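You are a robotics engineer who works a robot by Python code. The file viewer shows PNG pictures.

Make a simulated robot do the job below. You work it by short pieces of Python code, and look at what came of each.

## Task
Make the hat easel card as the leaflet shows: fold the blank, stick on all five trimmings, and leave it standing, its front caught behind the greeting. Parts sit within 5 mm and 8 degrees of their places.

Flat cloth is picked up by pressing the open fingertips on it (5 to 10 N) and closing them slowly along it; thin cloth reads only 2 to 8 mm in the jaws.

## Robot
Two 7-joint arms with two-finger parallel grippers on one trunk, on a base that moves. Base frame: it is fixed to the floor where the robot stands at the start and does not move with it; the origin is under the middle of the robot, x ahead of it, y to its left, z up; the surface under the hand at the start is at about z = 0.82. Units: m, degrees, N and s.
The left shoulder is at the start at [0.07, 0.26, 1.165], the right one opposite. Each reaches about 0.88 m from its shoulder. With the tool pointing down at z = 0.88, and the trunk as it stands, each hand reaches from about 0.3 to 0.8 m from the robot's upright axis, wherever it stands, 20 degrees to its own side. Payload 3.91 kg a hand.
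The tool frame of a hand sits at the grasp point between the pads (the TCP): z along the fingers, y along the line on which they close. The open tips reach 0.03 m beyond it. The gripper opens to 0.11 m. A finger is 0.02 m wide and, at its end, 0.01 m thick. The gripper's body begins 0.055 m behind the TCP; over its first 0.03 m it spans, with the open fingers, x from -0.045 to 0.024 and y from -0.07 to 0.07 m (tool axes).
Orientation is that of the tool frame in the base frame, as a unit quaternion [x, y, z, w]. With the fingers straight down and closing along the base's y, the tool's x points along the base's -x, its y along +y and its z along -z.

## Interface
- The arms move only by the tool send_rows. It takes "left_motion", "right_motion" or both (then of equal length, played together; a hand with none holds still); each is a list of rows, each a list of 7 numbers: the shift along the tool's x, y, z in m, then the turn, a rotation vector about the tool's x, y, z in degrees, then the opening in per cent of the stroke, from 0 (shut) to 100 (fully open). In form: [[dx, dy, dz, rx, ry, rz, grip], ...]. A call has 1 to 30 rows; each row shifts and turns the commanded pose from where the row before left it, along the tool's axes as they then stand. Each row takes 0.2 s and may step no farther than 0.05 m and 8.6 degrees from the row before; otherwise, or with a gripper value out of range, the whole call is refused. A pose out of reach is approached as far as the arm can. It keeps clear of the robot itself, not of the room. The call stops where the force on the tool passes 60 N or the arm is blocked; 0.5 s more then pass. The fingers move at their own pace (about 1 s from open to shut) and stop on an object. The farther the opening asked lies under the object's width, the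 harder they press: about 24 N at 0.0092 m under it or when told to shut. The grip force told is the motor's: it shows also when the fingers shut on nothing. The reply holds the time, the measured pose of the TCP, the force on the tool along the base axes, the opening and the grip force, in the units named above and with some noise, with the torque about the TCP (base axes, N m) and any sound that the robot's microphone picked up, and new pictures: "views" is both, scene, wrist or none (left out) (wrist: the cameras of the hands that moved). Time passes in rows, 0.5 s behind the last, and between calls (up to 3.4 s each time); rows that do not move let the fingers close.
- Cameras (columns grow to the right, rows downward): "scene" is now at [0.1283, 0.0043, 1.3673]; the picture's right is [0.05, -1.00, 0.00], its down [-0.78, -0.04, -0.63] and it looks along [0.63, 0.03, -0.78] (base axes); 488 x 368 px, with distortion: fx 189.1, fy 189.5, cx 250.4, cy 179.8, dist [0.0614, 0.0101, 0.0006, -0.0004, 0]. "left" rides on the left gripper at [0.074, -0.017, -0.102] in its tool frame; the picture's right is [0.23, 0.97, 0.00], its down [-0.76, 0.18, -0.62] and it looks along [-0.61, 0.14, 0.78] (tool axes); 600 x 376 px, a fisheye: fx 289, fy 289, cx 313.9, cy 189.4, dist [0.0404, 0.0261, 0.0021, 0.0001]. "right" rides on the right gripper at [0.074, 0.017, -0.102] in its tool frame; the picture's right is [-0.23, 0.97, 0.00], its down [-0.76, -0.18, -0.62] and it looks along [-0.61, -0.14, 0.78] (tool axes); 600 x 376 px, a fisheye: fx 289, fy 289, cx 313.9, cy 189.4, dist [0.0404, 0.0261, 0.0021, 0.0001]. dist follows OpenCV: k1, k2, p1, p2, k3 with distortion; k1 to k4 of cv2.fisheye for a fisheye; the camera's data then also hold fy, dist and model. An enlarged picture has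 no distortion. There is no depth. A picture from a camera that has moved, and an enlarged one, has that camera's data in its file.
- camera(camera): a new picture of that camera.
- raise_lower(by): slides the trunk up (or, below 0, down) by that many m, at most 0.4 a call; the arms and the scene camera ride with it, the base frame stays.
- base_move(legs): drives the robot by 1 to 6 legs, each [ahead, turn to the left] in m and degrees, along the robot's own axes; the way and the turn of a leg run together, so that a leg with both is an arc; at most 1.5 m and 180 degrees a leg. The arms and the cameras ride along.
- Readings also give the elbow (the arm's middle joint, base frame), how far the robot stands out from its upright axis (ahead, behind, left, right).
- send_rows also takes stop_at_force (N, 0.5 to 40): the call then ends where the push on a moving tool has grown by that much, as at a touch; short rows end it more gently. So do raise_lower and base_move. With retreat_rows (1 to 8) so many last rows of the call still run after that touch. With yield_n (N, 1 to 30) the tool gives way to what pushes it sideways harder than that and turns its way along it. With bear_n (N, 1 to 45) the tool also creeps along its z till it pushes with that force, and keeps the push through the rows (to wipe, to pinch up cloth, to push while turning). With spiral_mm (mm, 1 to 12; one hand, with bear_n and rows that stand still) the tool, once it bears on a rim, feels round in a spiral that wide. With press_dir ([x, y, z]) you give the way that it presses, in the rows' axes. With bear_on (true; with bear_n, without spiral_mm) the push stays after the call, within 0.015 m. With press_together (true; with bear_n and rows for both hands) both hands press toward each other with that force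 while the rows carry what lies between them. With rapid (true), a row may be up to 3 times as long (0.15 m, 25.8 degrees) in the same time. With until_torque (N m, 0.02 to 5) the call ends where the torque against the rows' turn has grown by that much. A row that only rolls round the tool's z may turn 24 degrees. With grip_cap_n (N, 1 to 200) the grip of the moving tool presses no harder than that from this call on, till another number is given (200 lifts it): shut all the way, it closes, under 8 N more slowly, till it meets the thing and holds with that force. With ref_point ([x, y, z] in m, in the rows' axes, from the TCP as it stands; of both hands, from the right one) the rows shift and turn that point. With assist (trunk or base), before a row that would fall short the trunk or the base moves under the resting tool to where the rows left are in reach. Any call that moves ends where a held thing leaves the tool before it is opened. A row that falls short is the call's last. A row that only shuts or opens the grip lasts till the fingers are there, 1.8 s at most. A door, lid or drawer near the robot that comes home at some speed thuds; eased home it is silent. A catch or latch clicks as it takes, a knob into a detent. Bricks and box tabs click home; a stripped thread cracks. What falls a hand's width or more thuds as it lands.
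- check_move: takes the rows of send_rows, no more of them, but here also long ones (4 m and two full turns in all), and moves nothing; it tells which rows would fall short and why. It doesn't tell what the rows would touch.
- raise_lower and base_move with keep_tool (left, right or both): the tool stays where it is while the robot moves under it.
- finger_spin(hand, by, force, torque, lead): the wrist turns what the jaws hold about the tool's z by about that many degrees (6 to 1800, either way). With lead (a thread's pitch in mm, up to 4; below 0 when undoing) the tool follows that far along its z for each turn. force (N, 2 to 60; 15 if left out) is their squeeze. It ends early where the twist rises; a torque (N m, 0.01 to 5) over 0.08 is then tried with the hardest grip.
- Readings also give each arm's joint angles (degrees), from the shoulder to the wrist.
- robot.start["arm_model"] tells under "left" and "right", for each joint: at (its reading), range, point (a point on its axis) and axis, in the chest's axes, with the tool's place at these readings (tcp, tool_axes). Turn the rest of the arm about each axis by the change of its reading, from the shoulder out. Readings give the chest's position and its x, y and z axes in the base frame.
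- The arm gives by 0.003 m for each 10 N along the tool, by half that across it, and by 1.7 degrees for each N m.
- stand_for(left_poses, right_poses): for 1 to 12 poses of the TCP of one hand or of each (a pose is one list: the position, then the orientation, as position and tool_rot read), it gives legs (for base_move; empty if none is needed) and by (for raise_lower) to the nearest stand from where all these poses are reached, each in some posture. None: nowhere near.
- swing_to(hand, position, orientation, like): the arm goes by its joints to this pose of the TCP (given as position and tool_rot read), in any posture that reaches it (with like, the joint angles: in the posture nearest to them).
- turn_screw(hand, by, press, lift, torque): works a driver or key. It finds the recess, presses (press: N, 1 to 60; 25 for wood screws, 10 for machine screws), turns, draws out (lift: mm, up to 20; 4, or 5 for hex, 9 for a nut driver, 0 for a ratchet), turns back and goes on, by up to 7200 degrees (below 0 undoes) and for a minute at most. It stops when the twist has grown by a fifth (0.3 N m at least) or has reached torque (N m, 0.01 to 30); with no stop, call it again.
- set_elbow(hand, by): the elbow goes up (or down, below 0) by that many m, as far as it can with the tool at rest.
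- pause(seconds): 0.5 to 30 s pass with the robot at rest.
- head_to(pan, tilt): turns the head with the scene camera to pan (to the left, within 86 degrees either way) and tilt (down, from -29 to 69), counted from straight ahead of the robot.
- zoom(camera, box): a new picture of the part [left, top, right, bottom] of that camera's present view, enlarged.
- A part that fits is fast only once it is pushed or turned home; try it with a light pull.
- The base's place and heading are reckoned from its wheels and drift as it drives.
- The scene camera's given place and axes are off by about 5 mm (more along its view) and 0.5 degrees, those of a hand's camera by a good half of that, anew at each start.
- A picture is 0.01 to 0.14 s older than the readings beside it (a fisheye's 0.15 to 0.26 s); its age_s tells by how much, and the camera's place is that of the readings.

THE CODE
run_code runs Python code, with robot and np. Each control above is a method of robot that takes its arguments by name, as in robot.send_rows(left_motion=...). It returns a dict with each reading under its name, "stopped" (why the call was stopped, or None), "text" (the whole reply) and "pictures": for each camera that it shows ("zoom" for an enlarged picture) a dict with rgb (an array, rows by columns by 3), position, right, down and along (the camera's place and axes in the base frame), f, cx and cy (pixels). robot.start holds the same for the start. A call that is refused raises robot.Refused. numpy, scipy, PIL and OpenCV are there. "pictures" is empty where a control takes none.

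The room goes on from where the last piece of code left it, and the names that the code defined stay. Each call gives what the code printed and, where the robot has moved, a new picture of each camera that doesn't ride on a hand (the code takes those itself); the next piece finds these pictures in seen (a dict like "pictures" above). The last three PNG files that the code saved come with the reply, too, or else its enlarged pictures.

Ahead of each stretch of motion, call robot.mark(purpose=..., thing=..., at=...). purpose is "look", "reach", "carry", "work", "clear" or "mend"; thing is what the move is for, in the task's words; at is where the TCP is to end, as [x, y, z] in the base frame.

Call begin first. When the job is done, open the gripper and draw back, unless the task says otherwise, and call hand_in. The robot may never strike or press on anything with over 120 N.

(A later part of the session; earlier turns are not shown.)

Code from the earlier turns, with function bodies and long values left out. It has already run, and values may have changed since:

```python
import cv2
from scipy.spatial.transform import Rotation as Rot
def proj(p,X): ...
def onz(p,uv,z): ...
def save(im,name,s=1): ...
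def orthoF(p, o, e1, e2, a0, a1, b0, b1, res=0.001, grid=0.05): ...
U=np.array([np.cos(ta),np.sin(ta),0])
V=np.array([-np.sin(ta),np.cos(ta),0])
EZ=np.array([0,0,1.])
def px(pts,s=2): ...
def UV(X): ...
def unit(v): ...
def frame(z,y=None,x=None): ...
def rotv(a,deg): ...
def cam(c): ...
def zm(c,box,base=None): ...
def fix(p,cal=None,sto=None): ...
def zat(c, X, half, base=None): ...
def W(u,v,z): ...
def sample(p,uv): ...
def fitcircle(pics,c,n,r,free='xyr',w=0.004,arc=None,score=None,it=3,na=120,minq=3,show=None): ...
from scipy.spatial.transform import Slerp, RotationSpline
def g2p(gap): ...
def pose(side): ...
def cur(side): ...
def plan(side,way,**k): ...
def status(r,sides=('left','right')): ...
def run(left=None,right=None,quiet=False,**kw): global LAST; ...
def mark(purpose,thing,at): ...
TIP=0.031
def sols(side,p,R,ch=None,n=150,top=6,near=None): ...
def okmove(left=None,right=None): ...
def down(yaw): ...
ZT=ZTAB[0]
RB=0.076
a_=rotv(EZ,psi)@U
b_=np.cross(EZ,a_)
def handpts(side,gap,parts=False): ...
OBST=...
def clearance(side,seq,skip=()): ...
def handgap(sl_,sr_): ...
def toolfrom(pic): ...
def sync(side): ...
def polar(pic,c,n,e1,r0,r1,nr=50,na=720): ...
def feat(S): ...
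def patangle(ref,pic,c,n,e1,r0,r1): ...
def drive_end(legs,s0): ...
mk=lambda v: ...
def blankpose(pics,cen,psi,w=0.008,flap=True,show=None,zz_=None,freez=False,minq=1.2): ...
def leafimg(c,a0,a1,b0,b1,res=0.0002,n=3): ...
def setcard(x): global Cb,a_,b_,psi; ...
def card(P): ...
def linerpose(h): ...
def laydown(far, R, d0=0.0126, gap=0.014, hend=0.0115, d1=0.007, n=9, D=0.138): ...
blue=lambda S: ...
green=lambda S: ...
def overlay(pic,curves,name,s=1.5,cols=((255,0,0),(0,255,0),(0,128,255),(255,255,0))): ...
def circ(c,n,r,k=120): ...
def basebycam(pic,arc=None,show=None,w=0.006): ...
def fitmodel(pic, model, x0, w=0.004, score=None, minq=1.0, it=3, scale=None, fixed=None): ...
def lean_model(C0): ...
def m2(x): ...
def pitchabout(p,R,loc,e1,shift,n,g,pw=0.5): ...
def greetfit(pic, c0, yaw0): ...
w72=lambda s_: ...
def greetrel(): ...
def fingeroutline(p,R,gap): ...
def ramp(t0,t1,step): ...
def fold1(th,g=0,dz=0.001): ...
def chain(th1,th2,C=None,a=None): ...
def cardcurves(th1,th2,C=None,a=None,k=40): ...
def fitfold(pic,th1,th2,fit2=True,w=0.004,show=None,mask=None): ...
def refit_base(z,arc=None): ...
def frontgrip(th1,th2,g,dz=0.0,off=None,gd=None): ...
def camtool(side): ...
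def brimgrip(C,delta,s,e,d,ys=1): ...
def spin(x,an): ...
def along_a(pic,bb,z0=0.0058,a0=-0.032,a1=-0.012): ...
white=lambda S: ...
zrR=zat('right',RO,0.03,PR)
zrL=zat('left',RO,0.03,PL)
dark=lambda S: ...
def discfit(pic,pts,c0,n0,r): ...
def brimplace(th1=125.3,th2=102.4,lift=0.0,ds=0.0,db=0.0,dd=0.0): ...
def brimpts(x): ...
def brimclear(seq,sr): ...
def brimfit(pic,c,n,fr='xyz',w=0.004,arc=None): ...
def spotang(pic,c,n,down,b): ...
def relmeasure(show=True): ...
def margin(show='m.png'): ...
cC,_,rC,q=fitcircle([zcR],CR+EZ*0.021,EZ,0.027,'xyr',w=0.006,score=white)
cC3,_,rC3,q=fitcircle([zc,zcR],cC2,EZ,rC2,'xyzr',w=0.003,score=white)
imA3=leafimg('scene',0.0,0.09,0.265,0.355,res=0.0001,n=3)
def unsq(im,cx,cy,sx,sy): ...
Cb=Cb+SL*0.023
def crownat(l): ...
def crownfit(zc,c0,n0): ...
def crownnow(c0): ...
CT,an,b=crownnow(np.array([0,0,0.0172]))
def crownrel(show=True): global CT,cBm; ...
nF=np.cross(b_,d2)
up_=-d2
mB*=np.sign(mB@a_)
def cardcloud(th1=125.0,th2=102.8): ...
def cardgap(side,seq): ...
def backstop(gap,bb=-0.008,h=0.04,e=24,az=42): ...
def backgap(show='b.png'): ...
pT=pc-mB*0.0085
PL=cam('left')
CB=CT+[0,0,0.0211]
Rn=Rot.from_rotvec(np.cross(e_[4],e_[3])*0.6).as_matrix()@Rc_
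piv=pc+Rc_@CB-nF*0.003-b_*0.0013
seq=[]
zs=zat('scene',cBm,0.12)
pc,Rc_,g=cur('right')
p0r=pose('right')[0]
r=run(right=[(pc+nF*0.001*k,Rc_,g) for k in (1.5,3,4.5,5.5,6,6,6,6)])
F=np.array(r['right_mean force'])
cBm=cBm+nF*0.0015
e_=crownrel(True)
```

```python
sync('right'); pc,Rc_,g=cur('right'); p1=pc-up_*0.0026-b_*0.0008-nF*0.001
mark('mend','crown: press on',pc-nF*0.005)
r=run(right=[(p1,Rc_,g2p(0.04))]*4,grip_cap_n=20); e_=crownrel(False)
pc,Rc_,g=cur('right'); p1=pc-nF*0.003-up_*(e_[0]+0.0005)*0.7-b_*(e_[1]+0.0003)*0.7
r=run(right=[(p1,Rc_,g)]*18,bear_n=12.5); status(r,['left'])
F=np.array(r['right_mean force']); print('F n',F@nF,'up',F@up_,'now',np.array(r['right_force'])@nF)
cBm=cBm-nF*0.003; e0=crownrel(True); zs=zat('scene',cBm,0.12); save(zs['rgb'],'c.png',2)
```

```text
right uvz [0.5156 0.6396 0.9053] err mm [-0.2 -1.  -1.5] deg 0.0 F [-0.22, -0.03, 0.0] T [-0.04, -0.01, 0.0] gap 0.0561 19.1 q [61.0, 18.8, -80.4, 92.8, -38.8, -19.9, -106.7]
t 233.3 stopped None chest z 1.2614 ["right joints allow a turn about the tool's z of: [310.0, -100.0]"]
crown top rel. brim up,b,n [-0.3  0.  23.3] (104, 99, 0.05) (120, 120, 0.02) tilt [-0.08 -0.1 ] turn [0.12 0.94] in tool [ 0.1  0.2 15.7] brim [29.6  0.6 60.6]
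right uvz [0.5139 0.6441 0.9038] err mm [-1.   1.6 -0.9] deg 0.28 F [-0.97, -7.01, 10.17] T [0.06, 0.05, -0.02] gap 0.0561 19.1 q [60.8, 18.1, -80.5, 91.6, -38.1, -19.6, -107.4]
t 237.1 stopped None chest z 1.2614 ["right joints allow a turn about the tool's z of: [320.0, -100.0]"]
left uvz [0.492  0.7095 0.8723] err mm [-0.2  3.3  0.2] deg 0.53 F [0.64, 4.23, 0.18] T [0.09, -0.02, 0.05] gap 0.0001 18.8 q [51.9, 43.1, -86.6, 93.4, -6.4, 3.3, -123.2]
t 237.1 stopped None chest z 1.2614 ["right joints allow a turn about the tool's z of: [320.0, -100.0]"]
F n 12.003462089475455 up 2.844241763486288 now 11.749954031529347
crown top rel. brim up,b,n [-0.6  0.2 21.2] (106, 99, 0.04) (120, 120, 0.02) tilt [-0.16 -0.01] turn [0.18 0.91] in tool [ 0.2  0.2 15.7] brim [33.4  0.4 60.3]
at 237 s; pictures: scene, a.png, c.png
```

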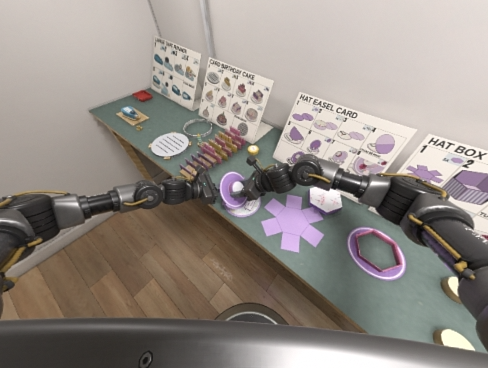

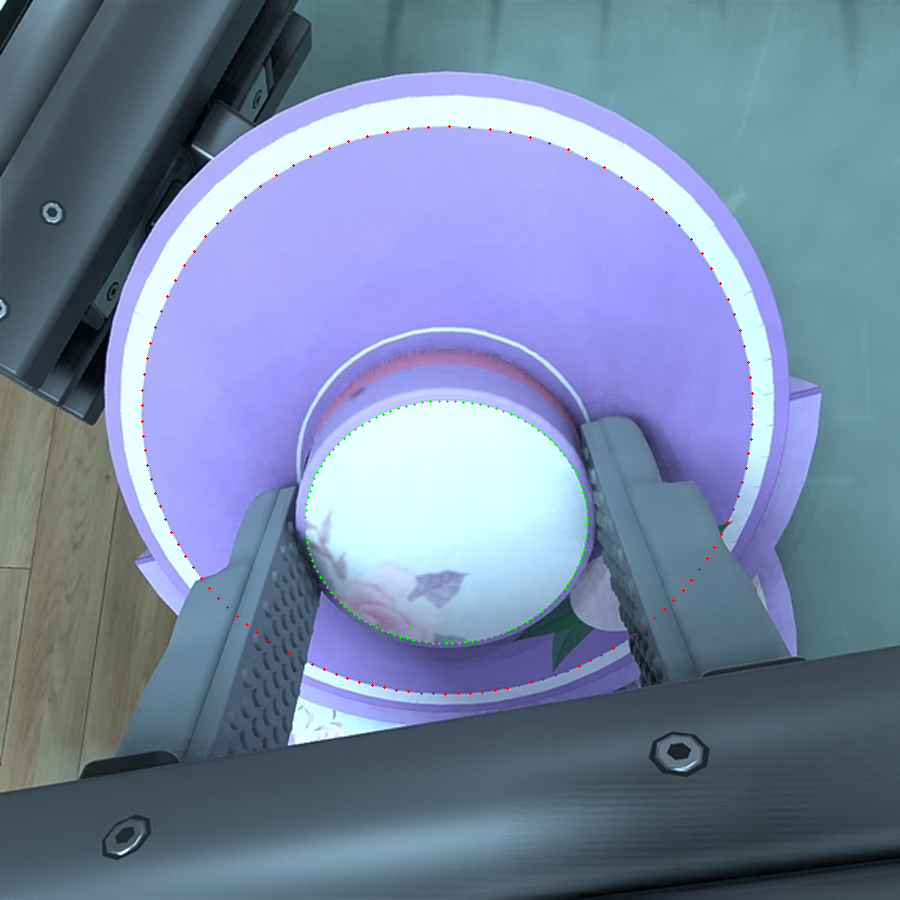

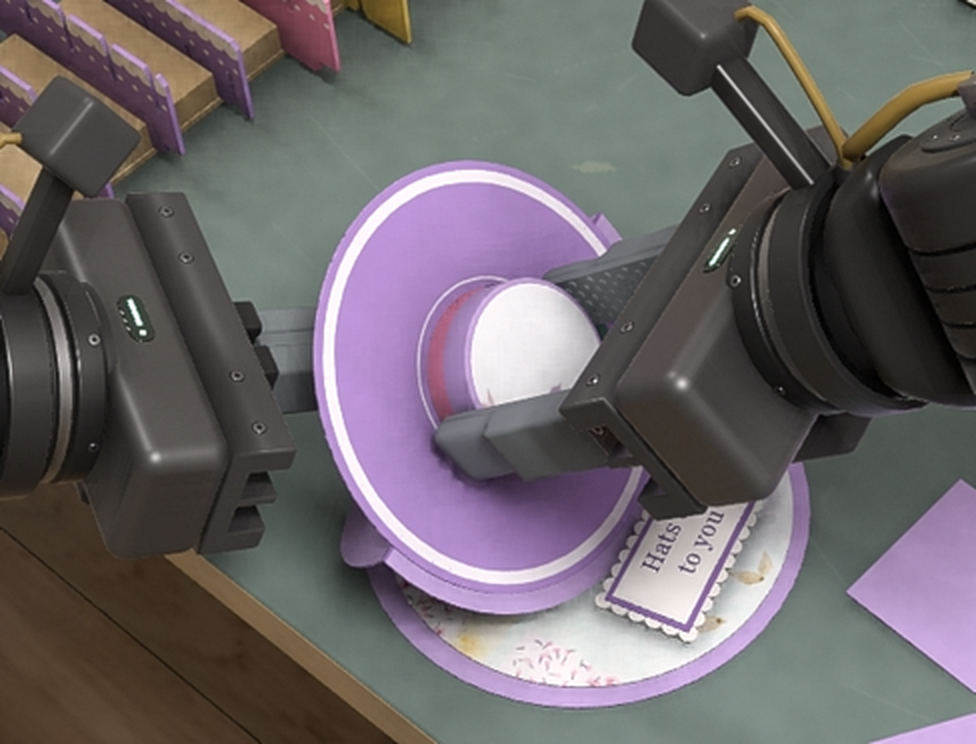

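```python
sync('right'); pc,Rc_,g=cur('right')
mark('mend','crown: try the bond',pc+nF*0.005)
r=run(right=[(pc,Rc_,g)]*6,bear_n=3); F=np.array(r['right_force']); print('F n',F@nF,'up',F@up_)
pl,Rl,_=cur('left'); r=run(left=[(pl+mB*0.001*k,Rl,0) for k in (1.5,3.5,6,7,7)]); status(r,['right']); e1=crownrel(False)
sync('right'); pc,Rc_,g=cur('right'); p0r=pose('right')[0]
r=run(right=[(pc+nF*0.001*k,Rc_,g) for k in (1,2,3,3.5,3.5,3.5)]); F=np.array(r['right_mean force']); print('F n',F@nF,'up',F@up_,'moved',(pose('right')[0]-p0r)@nF*1000)
e_=crownrel(True)
```

```text
right uvz [0.514  0.6436 0.9038] err mm [ 0.  -0.5  0. ] deg 0.23 F [-0.4, -2.26, 5.96] T [0.09, 0.0, 0.0] gap 0.0561 18.9 q [60.8, 18.3, -80.5, 91.8, -38.2, -19.7, -107.2]
t 238.5 stopped None chest z 1.2605 ["right joints allow a turn about the tool's z of: [320.0, -100.0]"]
F n 5.129021370976436 up 2.2336939461927754
left uvz [0.4926 0.7136 0.8773] err mm [1.5 1.4 1.2] deg 0.25 F [0.2, 0.0, -0.5] T [-0.01, -0.05, -0.03] gap 0.0001 19.0 q [52.3, 43.5, -86.4, 93.6, -6.9, 4.0, -122.8]
t 239.6 stopped None chest z 1.2605 ["left joints allow a turn about the tool's z of: [60.0, -330.0]"]
right uvz [0.5144 0.6436 0.9036] err mm [ 0.4 -0.6 -0.2] deg 0.2 F [0.6, -0.3, 3.9] T [0.08, -0.01, 0.01] gap 0.0561 19.3 q [60.8, 18.2, -80.5, 91.8, -38.2, -19.7, -107.3]
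t 239.6 stopped None chest z 1.2605 ["left joints allow a turn about the tool's z of: [60.0, -330.0]"]
crown top rel. brim up,b,n [-0.6  0.2 21.1] (106, 100, 0.05) (120, 120, 0.02) tilt [-0.2  -0.11] turn [0.04 0.96] in tool [ 0.1  0.1 15.8] brim [32.8  0.2 60.5]
right uvz [0.5151 0.641  0.9046] err mm [-0.1 -0.1 -1.4] deg 0.28 F [-0.21, 0.47, 1.2] T [0.06, 0.0, 0.02] gap 0.0561 19.1 q [60.9, 18.6, -80.5, 92.3, -38.5, -19.8, -107.0]
t 240.9 stopped None chest z 1.2605 ["right joints allow a turn about the tool's z of: [310.0, -100.0]"]
F n 0.4538673843053922 up 1.2083185466541198 moved 2.6711837139572383
crown top rel. brim up,b,n [-0.5  0.2 21.1] (106, 99, 0.05) (120, 120, 0.02) tilt [-0.01 -0.04] turn [0.18 0.95] in tool [ 0.1  0.1 15.8] brim [31.3 -0.2 61.5]
at 241 s; pictures: scene, a.png
```

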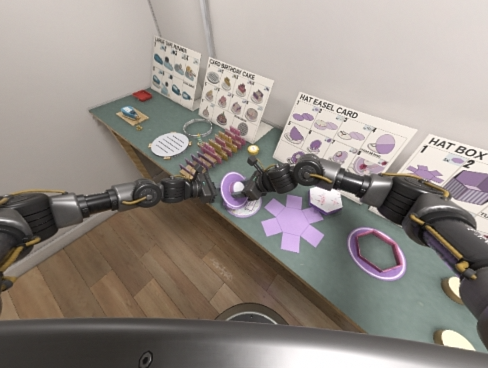

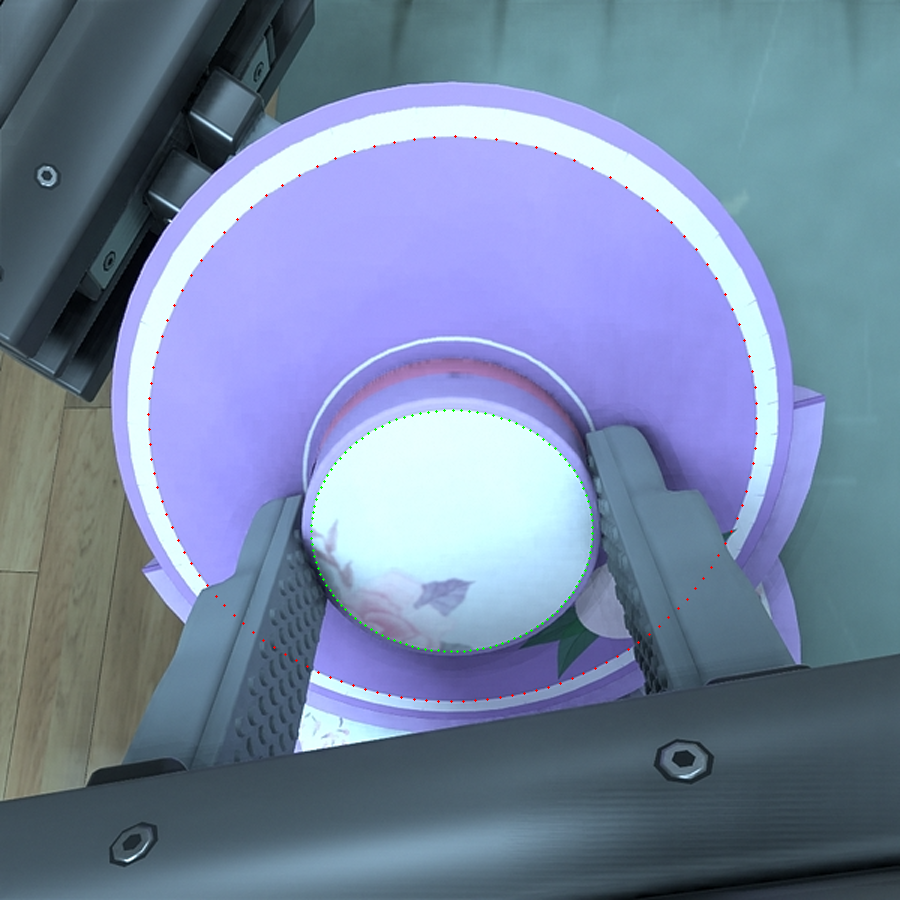

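```python
sync('right'); pc,Rc_,g=cur('right'); p0r=pose('right')[0]
r=run(right=[(pc+EZ*0.001*k,Rc_,g) for k in (1,2,3,3.5,3.5,3.5,3.5)]); F=np.array(r['right_mean force']); print('F n',F@nF,'up',F@up_,'moved',(pose('right')[0]-p0r)*1000)
cBm=cBm+EZ*0.002; e_=crownrel(True)
```

```text
right uvz [0.5149 0.6424 0.9081] err mm [0.2 1.4 0. ] deg 0.0 F [-0.16, -0.48, 0.02] T [-0.01, -0.01, 0.02] gap 0.0561 18.8 q [61.2, 18.6, -80.4, 92.5, -39.0, -19.9, -106.5]
t 242.4 stopped None chest z 1.2609 ["right joints allow a turn about the tool's z of: [310.0, -100.0]"]
F n 0.3657382326868504 up -0.304633505690354 moved [0.2 1.4 3.5]
crown top rel. brim up,b,n [-0.5  0.2 21.1] (106, 99, 0.05) (120, 120, 0.02) tilt [-0.11 -0.04] turn [0.28 0.9 ] in tool [ 0.1  0.1 15.8] brim [30.9 -1.1 63.7]
at 242 s; pictures: scene, a.png
```

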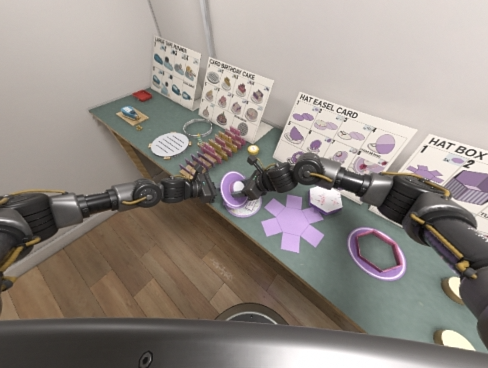

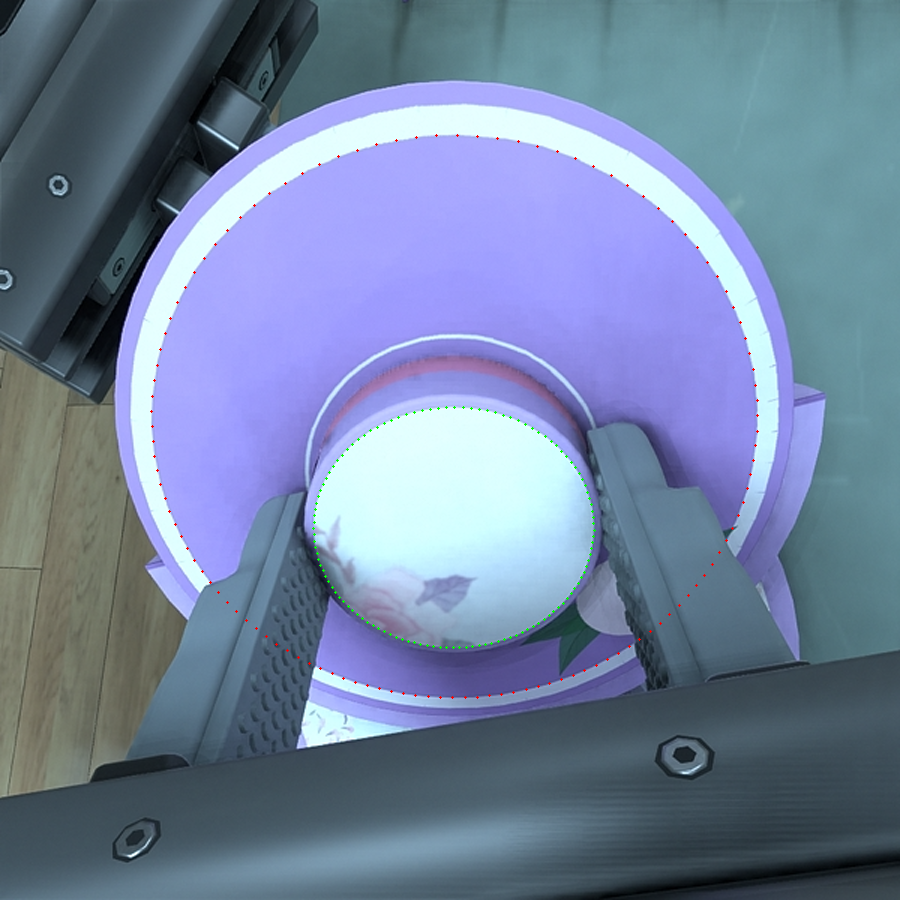

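```python
sync('right'); pc,Rc_,g=cur('right'); p1=pc-EZ*0.0025; go=g2p(0.068)
mark('clear','crown',p1)
r=run(right=[(pc-EZ*0.0015,Rc_,g),(p1,Rc_,g),(p1,Rc_,g)]+[(p1,Rc_,go)]*5)
cBm=cBm-EZ*0.002; e_=crownrel(True)
```

```text
right uvz [0.5172 0.6418 0.9059] err mm [ 2.1 -1.2  0.3] deg 0.2 F [0.08, -0.19, -0.3] T [0.0, 0.0, -0.05] gap 0.0682 0.0 q [61.1, 18.6, -80.4, 92.4, -38.8, -19.7, -106.8]
t 244.3 stopped None chest z 1.2609 ["right joints allow a turn about the tool's z of: [310.0, -100.0]"]
crown top rel. brim up,b,n [-0.5  0.2 21.2] (108, 102, 0.05) (120, 120, 0.01) tilt [-0.06 -0.08] turn [0.31 0.91] in tool [-0.5  0.1 16.3] brim [31.2 -1.  61.1]
at 244 s; pictures: scene, a.png
```

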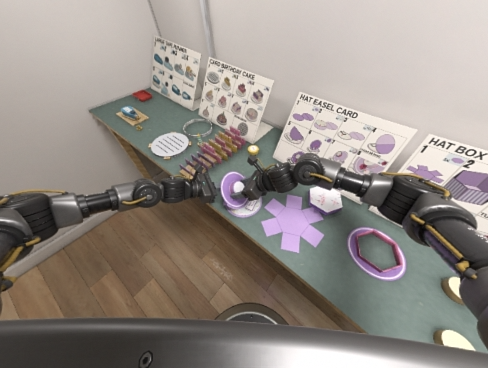

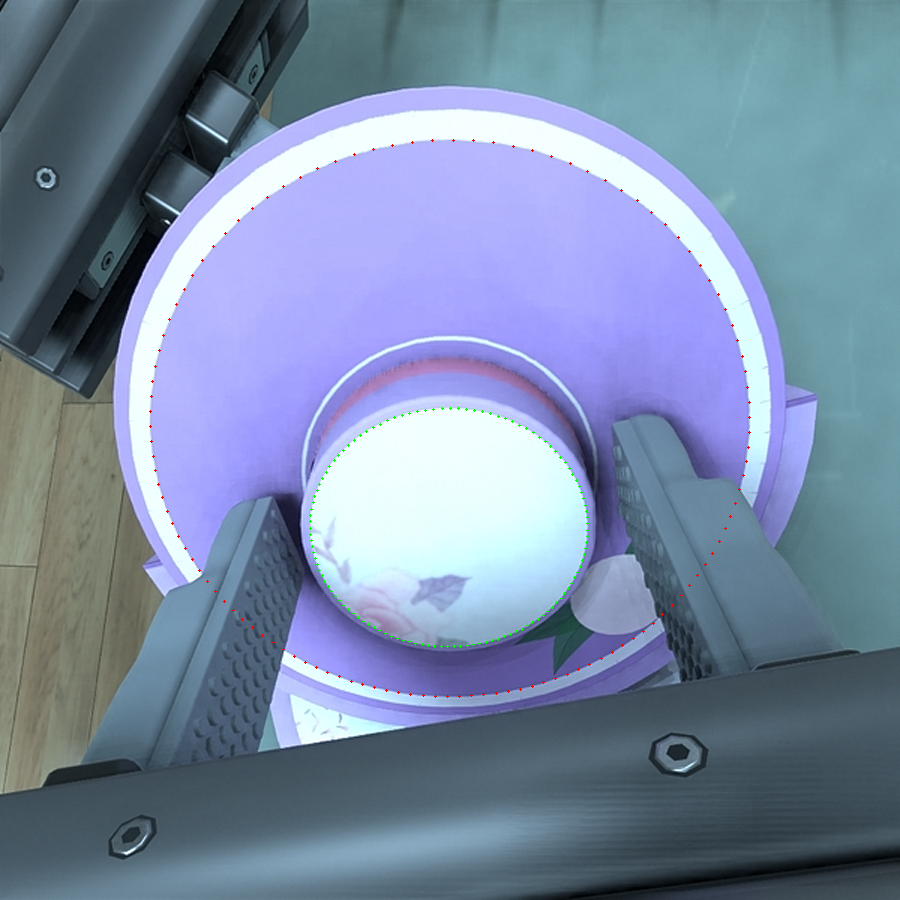

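```python
fR=fix(zrR); fL=fix(zrL)
print('rose centre by right, z=0.858',UV(onz(fR,np.array([350.,245.]),0.858)),'stub foot',UV(onz(fR,np.array([170.,230.]),ZT)))
print('left view pad',UV(onz(fL,np.array([338.,232.]),0.849)))
ROs=onz(fR,np.array([350.,245.]),0.858)+(cC3-cC)*[1,1,0]; print(UV(ROs))
PHI=28; gR=g2p(0.056)
pr,Rr,g=cur('right'); hov=(np.r_[ROs[:2],0.848+TIP+0.005+0.04],down(180+PHI),gR); sl_=Slerp([0,1],Rot.from_matrix([Rr,hov[1]]))
way=[(pr+nF*0.04,Rr,g),(W(0.60,0.40,0.995),sl_(0.3).as_matrix(),g),(W(0.665,0.10,0.985),sl_(0.7).as_matrix(),gR),(hov[0]+EZ*0.025+U*0.012+V*0.03,hov[1],gR),hov]
sr=plan('right',way,vmax=0.046,wmax=8.2); OBST['crown']=(0.689,-0.171,0.022,0.031); OBST['brim']=(0.69,-0.018,0.03,0.031)
ok=okmove(right=sr); print(len(sr),ok,clearance('right',sr,['card']),[round(float((s_[0]-pr)@nF*1000)) for s_ in sr[:4]],[np.round([(s_[0]-pr)@up_*1000,(s_[0]-pr)@b_*1000],1).tolist() for s_ in sr[:3]])
```

```text
rose centre by right, z=0.858 [ 0.5849 -0.1637  0.858 ] stub foot [ 0.5854 -0.166   0.8179]
left view pad [ 0.5911 -0.1629  0.849 ]
[ 0.5845 -0.1703  0.858 ]
21 (True, 'every row is in reach') {'rose': (25, 20)} [23, 66, 109, 150] [[1.5, 0.1], [-7.6, -0.9], [-22.6, -4.3]]
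at 244 s; pictures: scene
```

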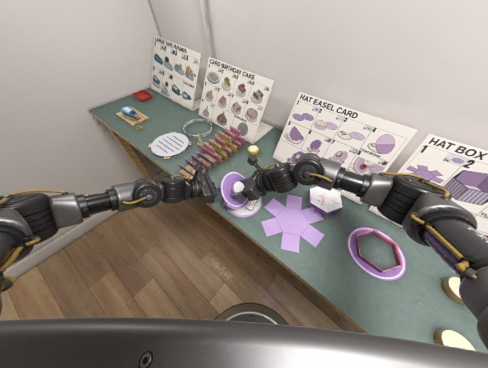

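```python
mark('reach','rose',hov[0]-EZ*0.04)
r=run(right=[(pr+nF*0.008,Rr,g)]+sr+[sr[-1]])
PR=cam('right'); zr=zat('right',ROs,0.028,PR); save(zr['rgb'],'a.png',1.5); zs=zat('scene',cBm,0.12); save(zs['rgb'],'b.png',2); save(PR['rgb'],'c.png',2)
```

```text
right uvz [ 0.5836 -0.1725  0.9258] err mm [-1.4 -1.9  1.8] deg 0.21 F [-0.3, -0.1, 0.7] T [0.0, 0.01, 0.05] gap 0.0558 0.1 q [67.7, 118.7, -99.8, 116.1, -58.9, -2.8, -86.4]
t 249.1 stopped None chest z 1.2608 ["right joints allow a turn about the tool's z of: [260.0, -90.0]"]
at 249 s; pictures: scene, a.png, b.png, c.png
```

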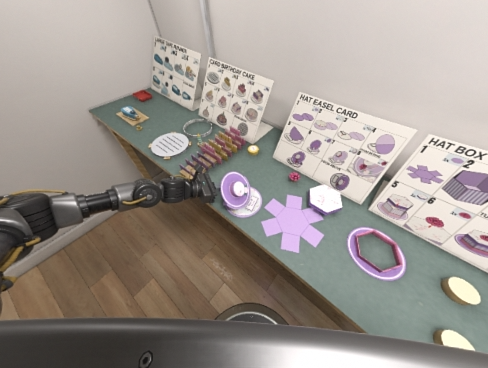

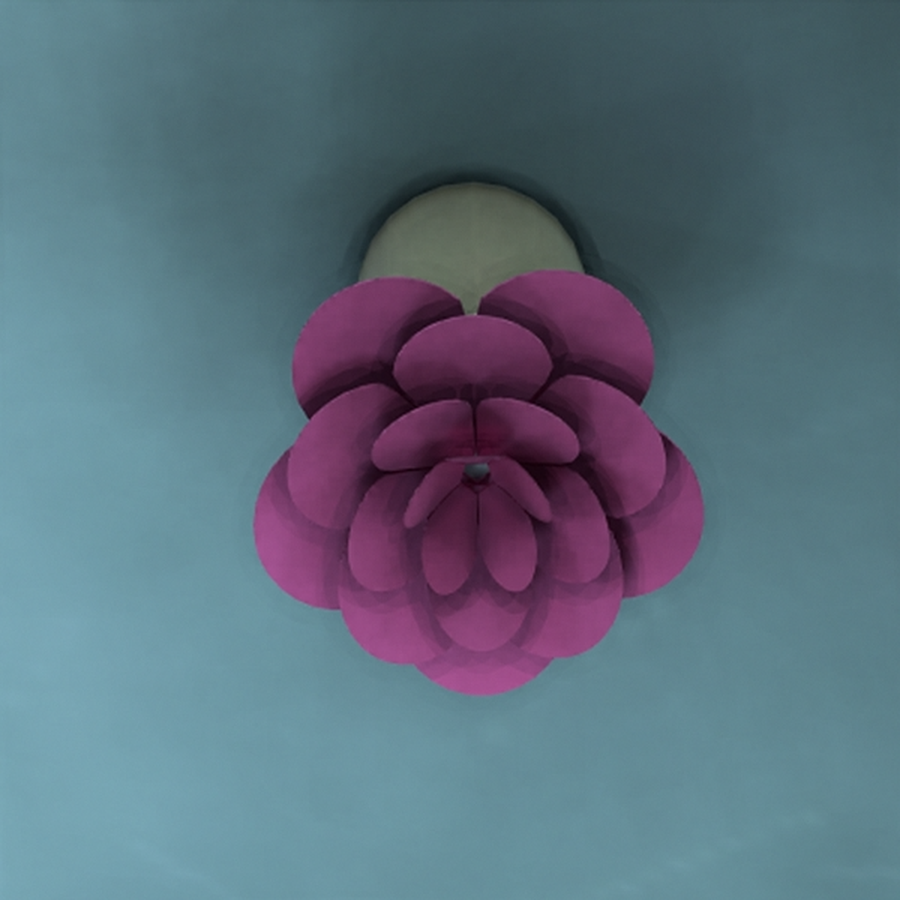

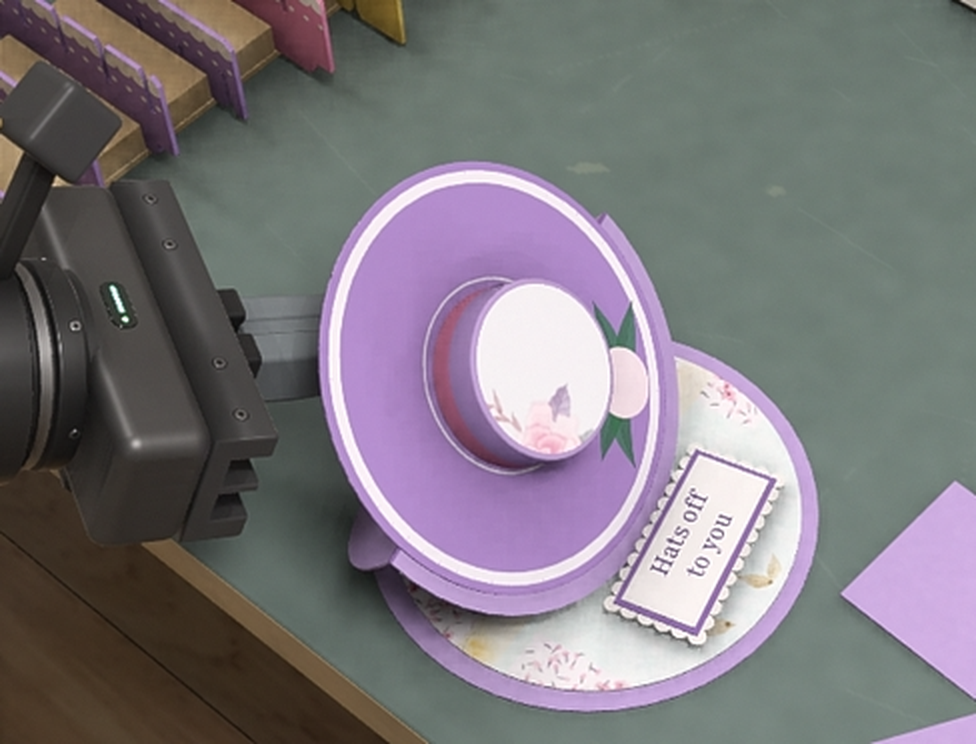

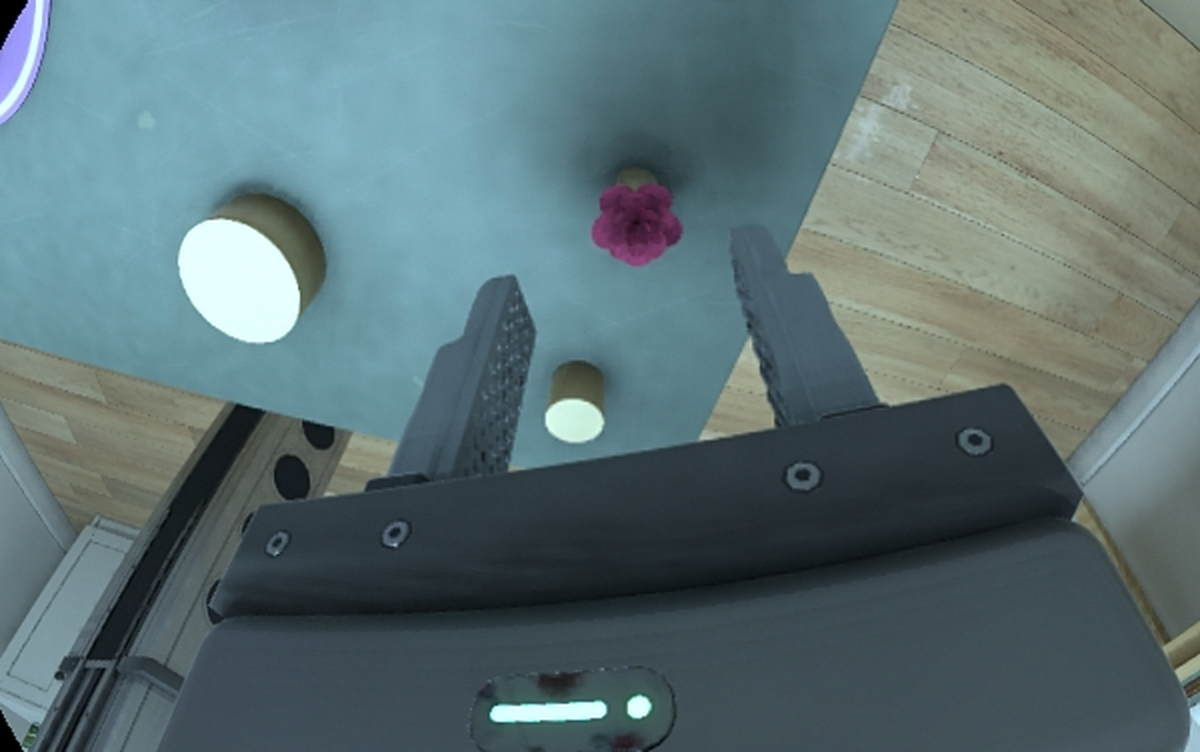

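```python
a,b=toolfrom(PR); f=fix(zr)
c0=onz(f,px([474,290],1.5),ZT); v=unit((f['position']-c0)*[1,1,0])
cs_,_,rs_,q=fitcircle([zr],c0,EZ,0.009,'xyr',w=0.002,score=lambda S:S[...,0]-S[...,2]*0.8,minq=0.3,arc=lambda N,i:N@v>0.25); print('stub foot',UV(cs_),rs_,q)
pink=lambda S:S[...,0]-S[...,1]
def roseout(pic,c,n,e1,na=180):
    e1=unit(e1-n*(e1@n)); e2=np.cross(n,e1); an=np.linspace(0,2*np.pi,na,endpoint=False); rr=np.linspace(0.008,0.021,131)
    X=c+rr[None,:,None]*(np.cos(an)[:,None,None]*e1+np.sin(an)[:,None,None]*e2); S=sample(pic,proj(fix(pic),X)); m=(S[...,0]>S[...,1]*1.25)&(S[...,0]>S[...,2]*0.95)
    return an,np.array([rr[np.where(k)[0].max()] if k.any() else np.nan for k in m])
for zz_ in (0.853,0.855,0.857):
    c=np.r_[cs_[:2],zz_]
    for it in range(4):
        an,rr=roseout(zr,c,EZ,U); pk=[]
        ph=np.angle((rr*np.exp(5j*an)).sum())/5
        for k in range(5):
            m=np.abs((an-ph-k*2*np.pi/5+np.pi)%(2*np.pi)-np.pi)<0.12; pk.append(rr[m].mean())
        aa=ph+np.arange(5)*2*np.pi/5; pk=np.array(pk); c=c+(U*(pk@np.cos(aa))+V*(pk@np.sin(aa)))*0.4
    print(zz_,UV(c),(pk*1000).round(1),np.degrees(ph).round(1))
real=orthoF(f,c,U,V,-0.022,0.022,-0.022,0.022,res=0.000075,grid=0)
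t=np.linspace(0.022,-0.022,real.shape[0]); UP,BB=np.meshgrid(t,t,indexing='ij')
le=cv2.remap(imA3,(487+UP*4550*0.643).astype(np.float32),(614-BB*4550).astype(np.float32),cv2.INTER_CUBIC); le=np.clip(le.astype(float)*1.8,0,255).astype(np.uint8)
save(np.hstack([le,np.clip(real.astype(float)*1.5,0,255).astype(np.uint8)]),'a.png',1.1)
im8=leafimg('scene',0.09,0.19,0.31,0.42,res=0.00012,n=3); save(im8,'b.png',1)
```

```text
stub foot [ 0.5819 -0.173   0.8179] 0.00880788180754399 (50, 50, 0.02)
0.853 [ 0.5822 -0.173   0.853 ] [15.6 15.6 15.6 15.6 15.6] -18.5
0.855 [ 0.583  -0.1727  0.855 ] [15.5 15.4 15.4 15.5 15.4] -18.5
0.857 [ 0.5838 -0.1724  0.857 ] [15.3 15.3 15.3 15.3 15.2] -18.5
at 249 s; pictures: a.png, b.png
```

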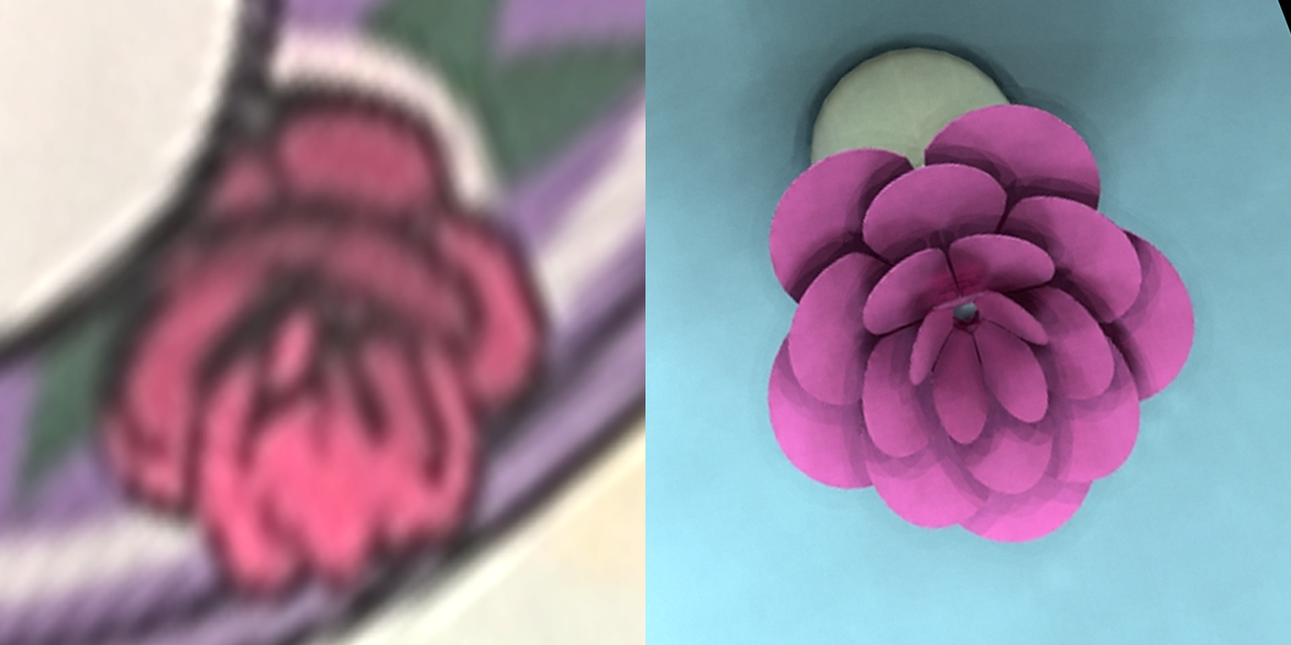

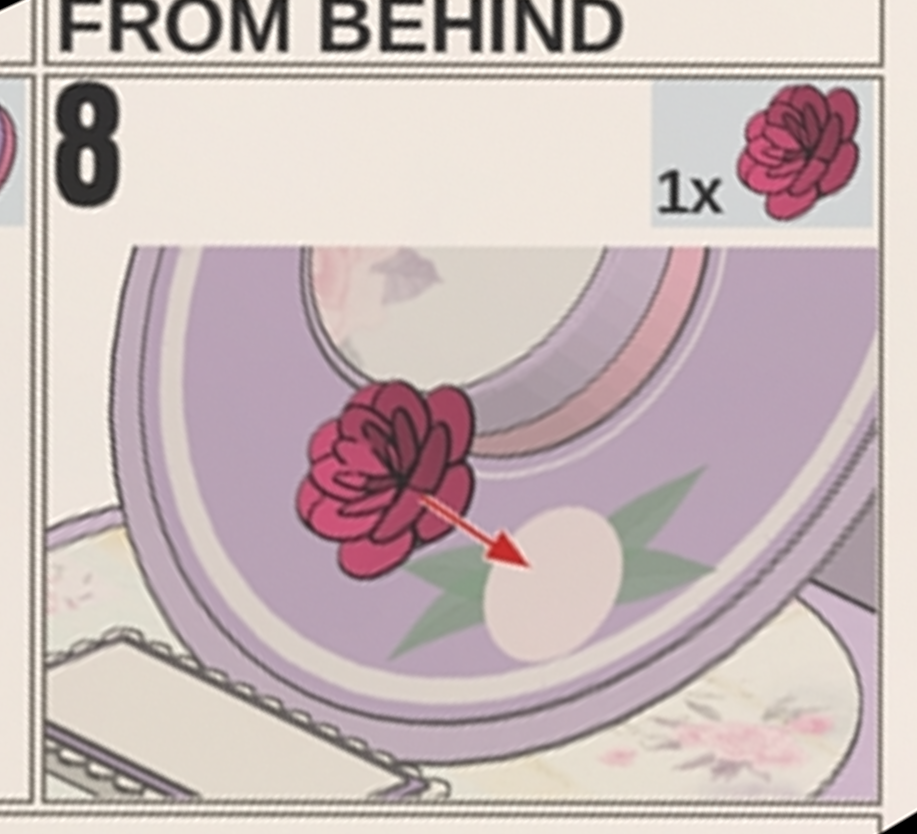

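```python
cR=np.r_[(W(0.5821,-0.173,0))[:2],0.853]; pc,Rc_,g=cur('right'); pG=np.r_[cR[:2],0.8842]; pT=pc+(pG-a); RT=down(180+PHI)@b.T@Rc_; print((pT-pc)*1000,UV(a))
sr=plan('right',[(pT+EZ*0.018,RT,g2p(0.05)),(pT,RT,g2p(0.046))],n=6)
mark('reach','rose',pT)
r=run(right=sr+[sr[-1]],stop_at_force=4)
def rosefit(pic,c,n,e1,R0_=0.0156,free=True):
    f=fix(pic); e1=unit(e1-n*(e1@n)); e2=np.cross(n,e1)
    for it in range(6):
        an,rr=roseout(pic,c,n,e1); ok=np.isfinite(rr); ph=np.angle(((rr-np.nanmean(rr))*np.exp(5j*an))[ok].sum())/5; aa=ph+np.arange(5)*2*np.pi/5
        pk=np.array([np.nanmean(rr[np.abs((an-x+np.pi)%(2*np.pi)-np.pi)<0.12]) for x in aa]); c=c+(e1*(pk@np.cos(aa))+e2*(pk@np.sin(aa)))*0.4
        if free: c=f['position']+(c-f['position'])*R0_/pk.mean()
    return c,np.degrees(ph),pk
PR=cam('right'); a,b=toolfrom(PR); zr2=zat('right',cR,0.03,PR); c_,ph,pk=rosefit(zr2,cR,EZ,U); print(UV(c_),ph,(pk*1000).round(1),'in tool',((c_-a)@b*1000).round(1)); save(zr2['rgb'],'a.png',1.5)
```

```text
[ -1.0373  -2.9833 -41.4878] [ 0.5824 -0.1699  0.9257]
right uvz [ 0.5827 -0.1752  0.884 ] err mm [-2.  -1.3  1.5] deg 0.13 F [1.0, -0.4, 0.0] T [-0.01, 0.0, 0.0] gap 0.0457 0.0 q [68.6, 115.1, -109.2, 112.6, -50.8, -5.5, -88.1]
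t 251.3 stopped None chest z 1.2608 ["right joints allow a turn about the tool's z of: [260.0, -80.0]"]
[ 0.5839 -0.1701  0.8555] -18.42679036280036 [15.6 15.6 15.6 15.6 15.5] in tool [ 3.5 -1.6 29. ]
at 251 s; pictures: scene, a.png
```

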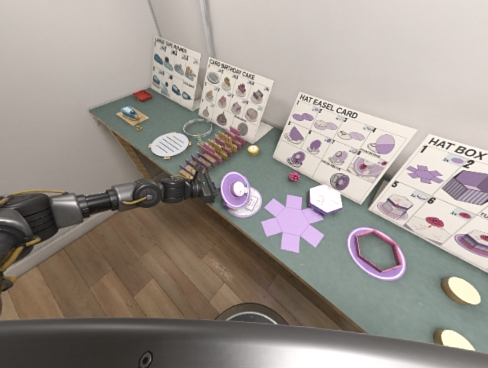

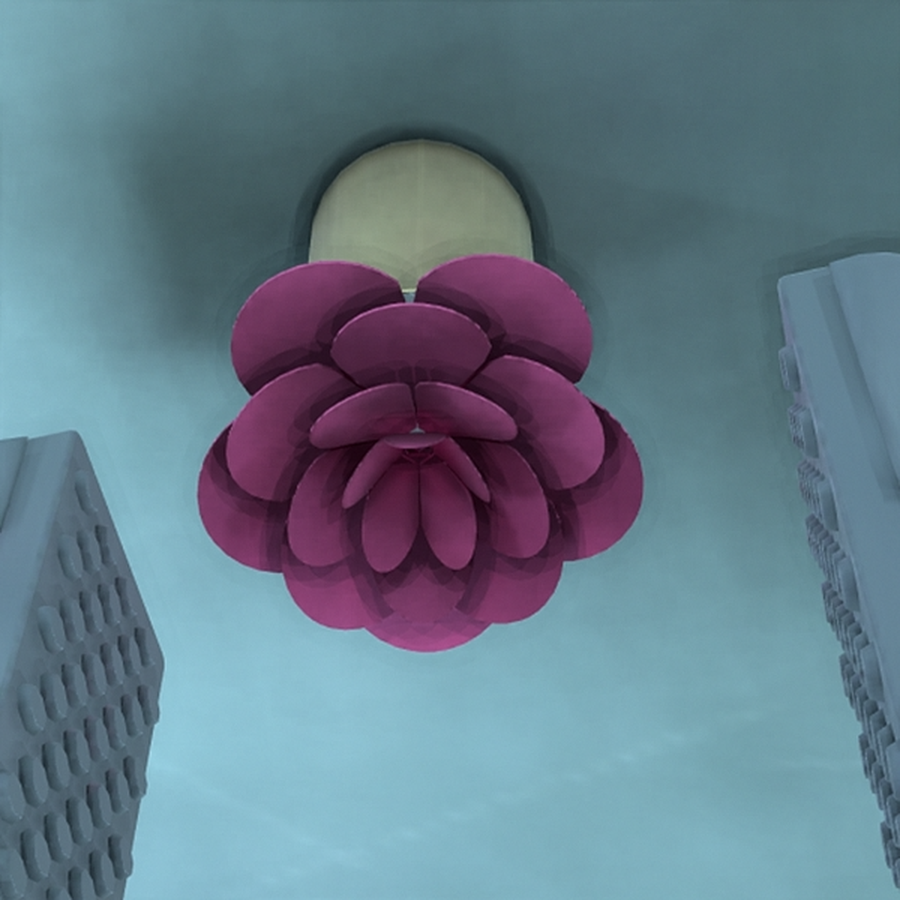

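```python
f=fix(zr2); v=unit((f['position']-cR)*[1,1,0])
for zf in (0.815,0.818,0.821):
    c0=onz(f,px([421,238],1.5),zf); cs_,_,rs_,q=fitcircle([zr2],c0,EZ,0.0088,'xyr',w=0.002,score=lambda S:S[...,0]-S[...,2]*0.8,minq=0.3,arc=lambda N,i:N@v>0.25)
    zs_=np.linspace(0.84,0.86,201); d=[abs(np.linalg.norm((onz(f,px([408,290.5],1.5),z_)-cs_)[:2])-rs_) for z_ in zs_]; zt=zs_[np.argmin(d)]
    dd=[np.linalg.norm((onz(f,proj(f,c_),z_)-cs_)[:2]) for z_ in zs_]
    print(zf,'r',round(rs_*1000,2),'top',round(zt,4),'h',round((zt-zf)*1000,1),'petal tips',round(zs_[np.argmin(dd)],4),'stub top in tool',((np.r_[cs_[:2],zt]-a)@b*1000).round(1),q)
save(zm('right',[296,125,336,165],PR)['rgb'],'a.png',1)
```

```text
0.815 r 9.08 top 0.8431 h 28.1 petal tips 0.8501 stub top in tool [ 0.7 -2.3 41.4] (51, 51, 0.02)
0.818 r 8.92 top 0.8456 h 27.6 petal tips 0.8525 stub top in tool [ 2.  -2.  38.9] (51, 51, 0.02)
0.821 r 8.77 top 0.8482 h 27.2 petal tips 0.8549 stub top in tool [ 3.2 -1.6 36.3] (51, 51, 0.02)
at 251 s; pictures: a.png
```

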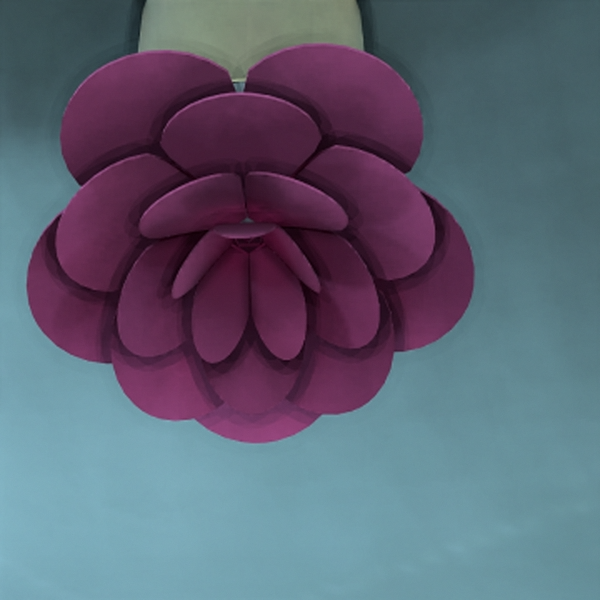

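```python
pc,Rc_,g=cur('right'); pT=pc+b@np.array([0.0027,-0.0017,0.0025])
mark('reach','rose',pT)
r=run(right=[((pc+pT)/2,Rc_,g),(pT,Rc_,g),(pT,Rc_,g2p(0.036))]+[(pT,Rc_,g2p(0.015))]*5,grip_cap_n=14)
PR=cam('right'); a,b=toolfrom(PR); zr3=zat('right',a+b@[0,0,0.028],0.03,PR); save(zr3['rgb'],'a.png',1.5)
c_,ph,pk=rosefit(zr3,a+b@[0,0,0.028],-b[:,2],b[:,0]); print(UV(c_),ph,(pk*1000).round(1),'in tool',((c_-a)@b*1000).round(1))
```

```text
right uvz [ 0.5842 -0.1709  0.881 ] err mm [-1.6  0.2  1. ] deg 0.17 F [-0.12, -0.03, 0.35] T [0.02, -0.01, 0.01] gap 0.0285 14.2 q [68.5, 114.4, -109.5, 112.6, -50.4, -5.9, -87.5]
t 253.9 stopped None chest z 1.2608 ["right joints allow a turn about the tool's z of: [260.0, -80.0]"]
[ 0.5826 -0.1707  0.8534] 25.316988695516315 [15.9 15.  16.2 15.2 15.7] in tool [-1.   0.4 27.8]
at 254 s; pictures: scene, a.png
```

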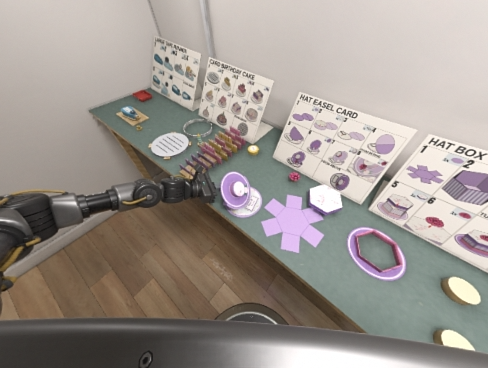

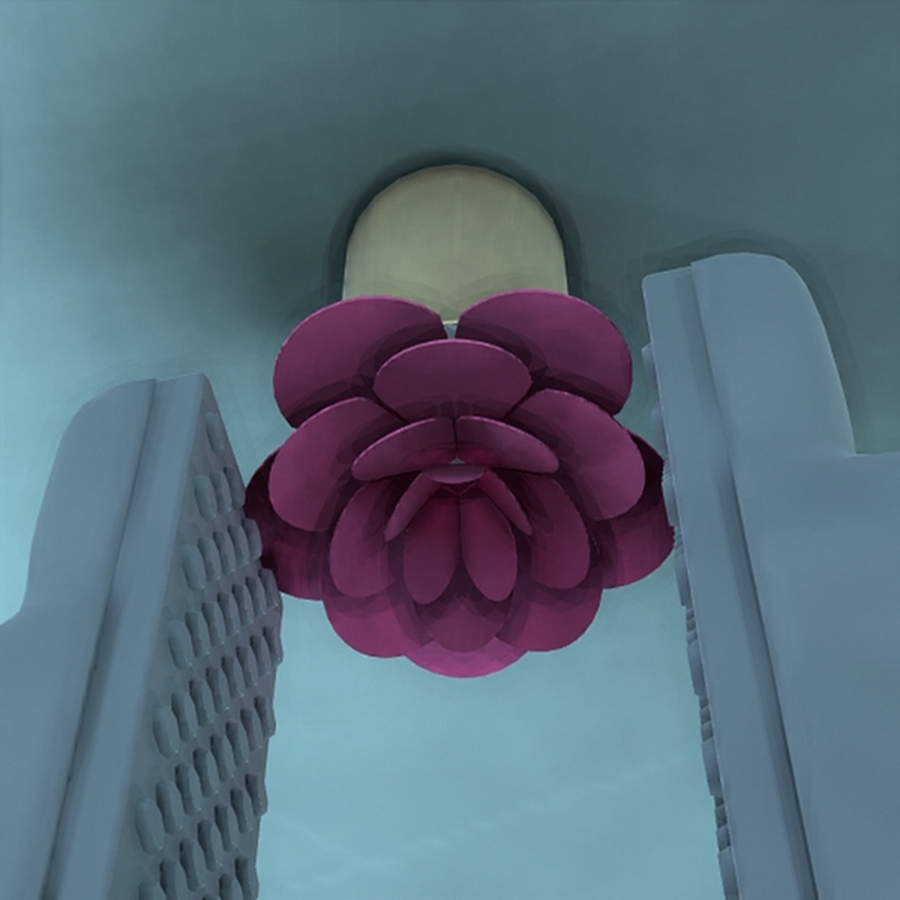

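```python
gh=cur('right')[2]; RBT=np.array([-0.0005,0.0002,0.035])
zs=zat('scene',Cb,0.1); refit_base(zs,arc=lambda N,i:(N@a_<0.1))
zs=zat('scene',Cb+EZ*0.04,0.11)
x,q=fitfold(zs,125.5,102,mask=lambda P:((P-Cb)@b_>0.03)|((P-Cb)@b_<-0.066)); H,d1,Rg,d2=chain(*x); print(x,q,card(Rg),card(Rg+d2*RB))
nF=np.cross(b_,d2); up_=-d2; mB=np.cross(d1,b_); mB*=np.sign(mB@a_)
cS_,nS_,q=brimfit(zs,Rg+nF*0.002,nF,'xyzab',w=0.005); d=cS_-Rg; print('brim',np.round([d@up_*1e3,d@b_*1e3,d@nF*1e3],1),'slope',np.degrees(np.arccos(nS_[2])).round(1),np.degrees([nS_@d2,nS_@b_]),q)
spot=Rg+up_*0.001+b_*0.0006+nF*0.002+0.0505*(d2*np.cos(np.radians(39.1))-b_*np.sin(np.radians(39.1)))
Rro=frame(-nF,x=up_*np.cos(np.radians(PHI))+b_*np.sin(np.radians(PHI)))
def roseat(l): return (spot+nF*l-Rro@RBT,Rro,gh)
pr,Rr,g=cur('right'); sl_=Slerp([0,1],Rot.from_matrix([Rr,Rro]))
way=[(pr+EZ*0.045,Rr,gh),(W(0.655,0.08,0.975),sl_(0.25).as_matrix(),gh),(W(0.625,0.40,0.975),sl_(0.8).as_matrix(),gh),roseat(0.06),roseat(0.012)]
sr=plan('right',way,vmax=0.046,wmax=8.2)
pl,Rl,g=cur('left'); a,b=toolfrom(cam('left')); D=handpts('left',0,parts=True); P=pl+np.vstack([D['f+'],D['f-']])@Rl.T; i=np.argmin((P-Rg)@mB); print('left cmd gap',(P[i]-Rg)@mB*1000,card(P[i]))
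sq=plan('left',[(pl-b_*0.02,Rl,0)],n=6); sq=[cur('left')]*(len(sr)-10)+sq
ok=okmove(left=sq+[sq[-1]]*4,right=sr); print(len(sr),ok,clearance('right',sr,['card','rose']),cardgap('left',sq[-1:]),cardgap('right',[(roseat(0)[0],Rro,g2p(0.04))]),handgap(sq[-1:],[roseat(0)]))
fp=roseat(0); P=fp[0]+handpts('right',0.042)@Rro.T-Rg; m=(P@nF<0.025); print('finger to crown',np.hypot(P[m]@up_,P[m]@b_).min()-0.029)
sols('right',*fp[:2],near=np.array([60,20,-80,95,-38,-20,-130]),top=1)
```

```text
base moved [-1.  -1.5  0. ] yaw -0.84 (56, 56) (63, 63, 0.1)
[125.3334 100.5655] (42, 38) [30.3 -0.  58.2] [-22.6  -0.    3.6]
brim [1.3 1.1 3. ] slope 47.7 [1.8136 0.1692] (120, 120, 0.06)
left cmd gap 5.14119704967277 [53.3 -5.8 34.7]
22 (True, 'every row is in reach') {'table': (33, 21)} {'brim': [4], 'front': [19], 'back': [5], 'base': [35]} {'brim': [7], 'front': [7], 'back': [17], 'base': [19]} 38
finger to crown 0.010608399206585514
   [  61.   21.  -83.   87.  -37.  -14. -141.] margin 31.0 elbow [ 0.39 -0.37 -0.17]
at 254 s; pictures: scene, 972_zoom.png, 974_zoom.png, 976_zoom.png
```

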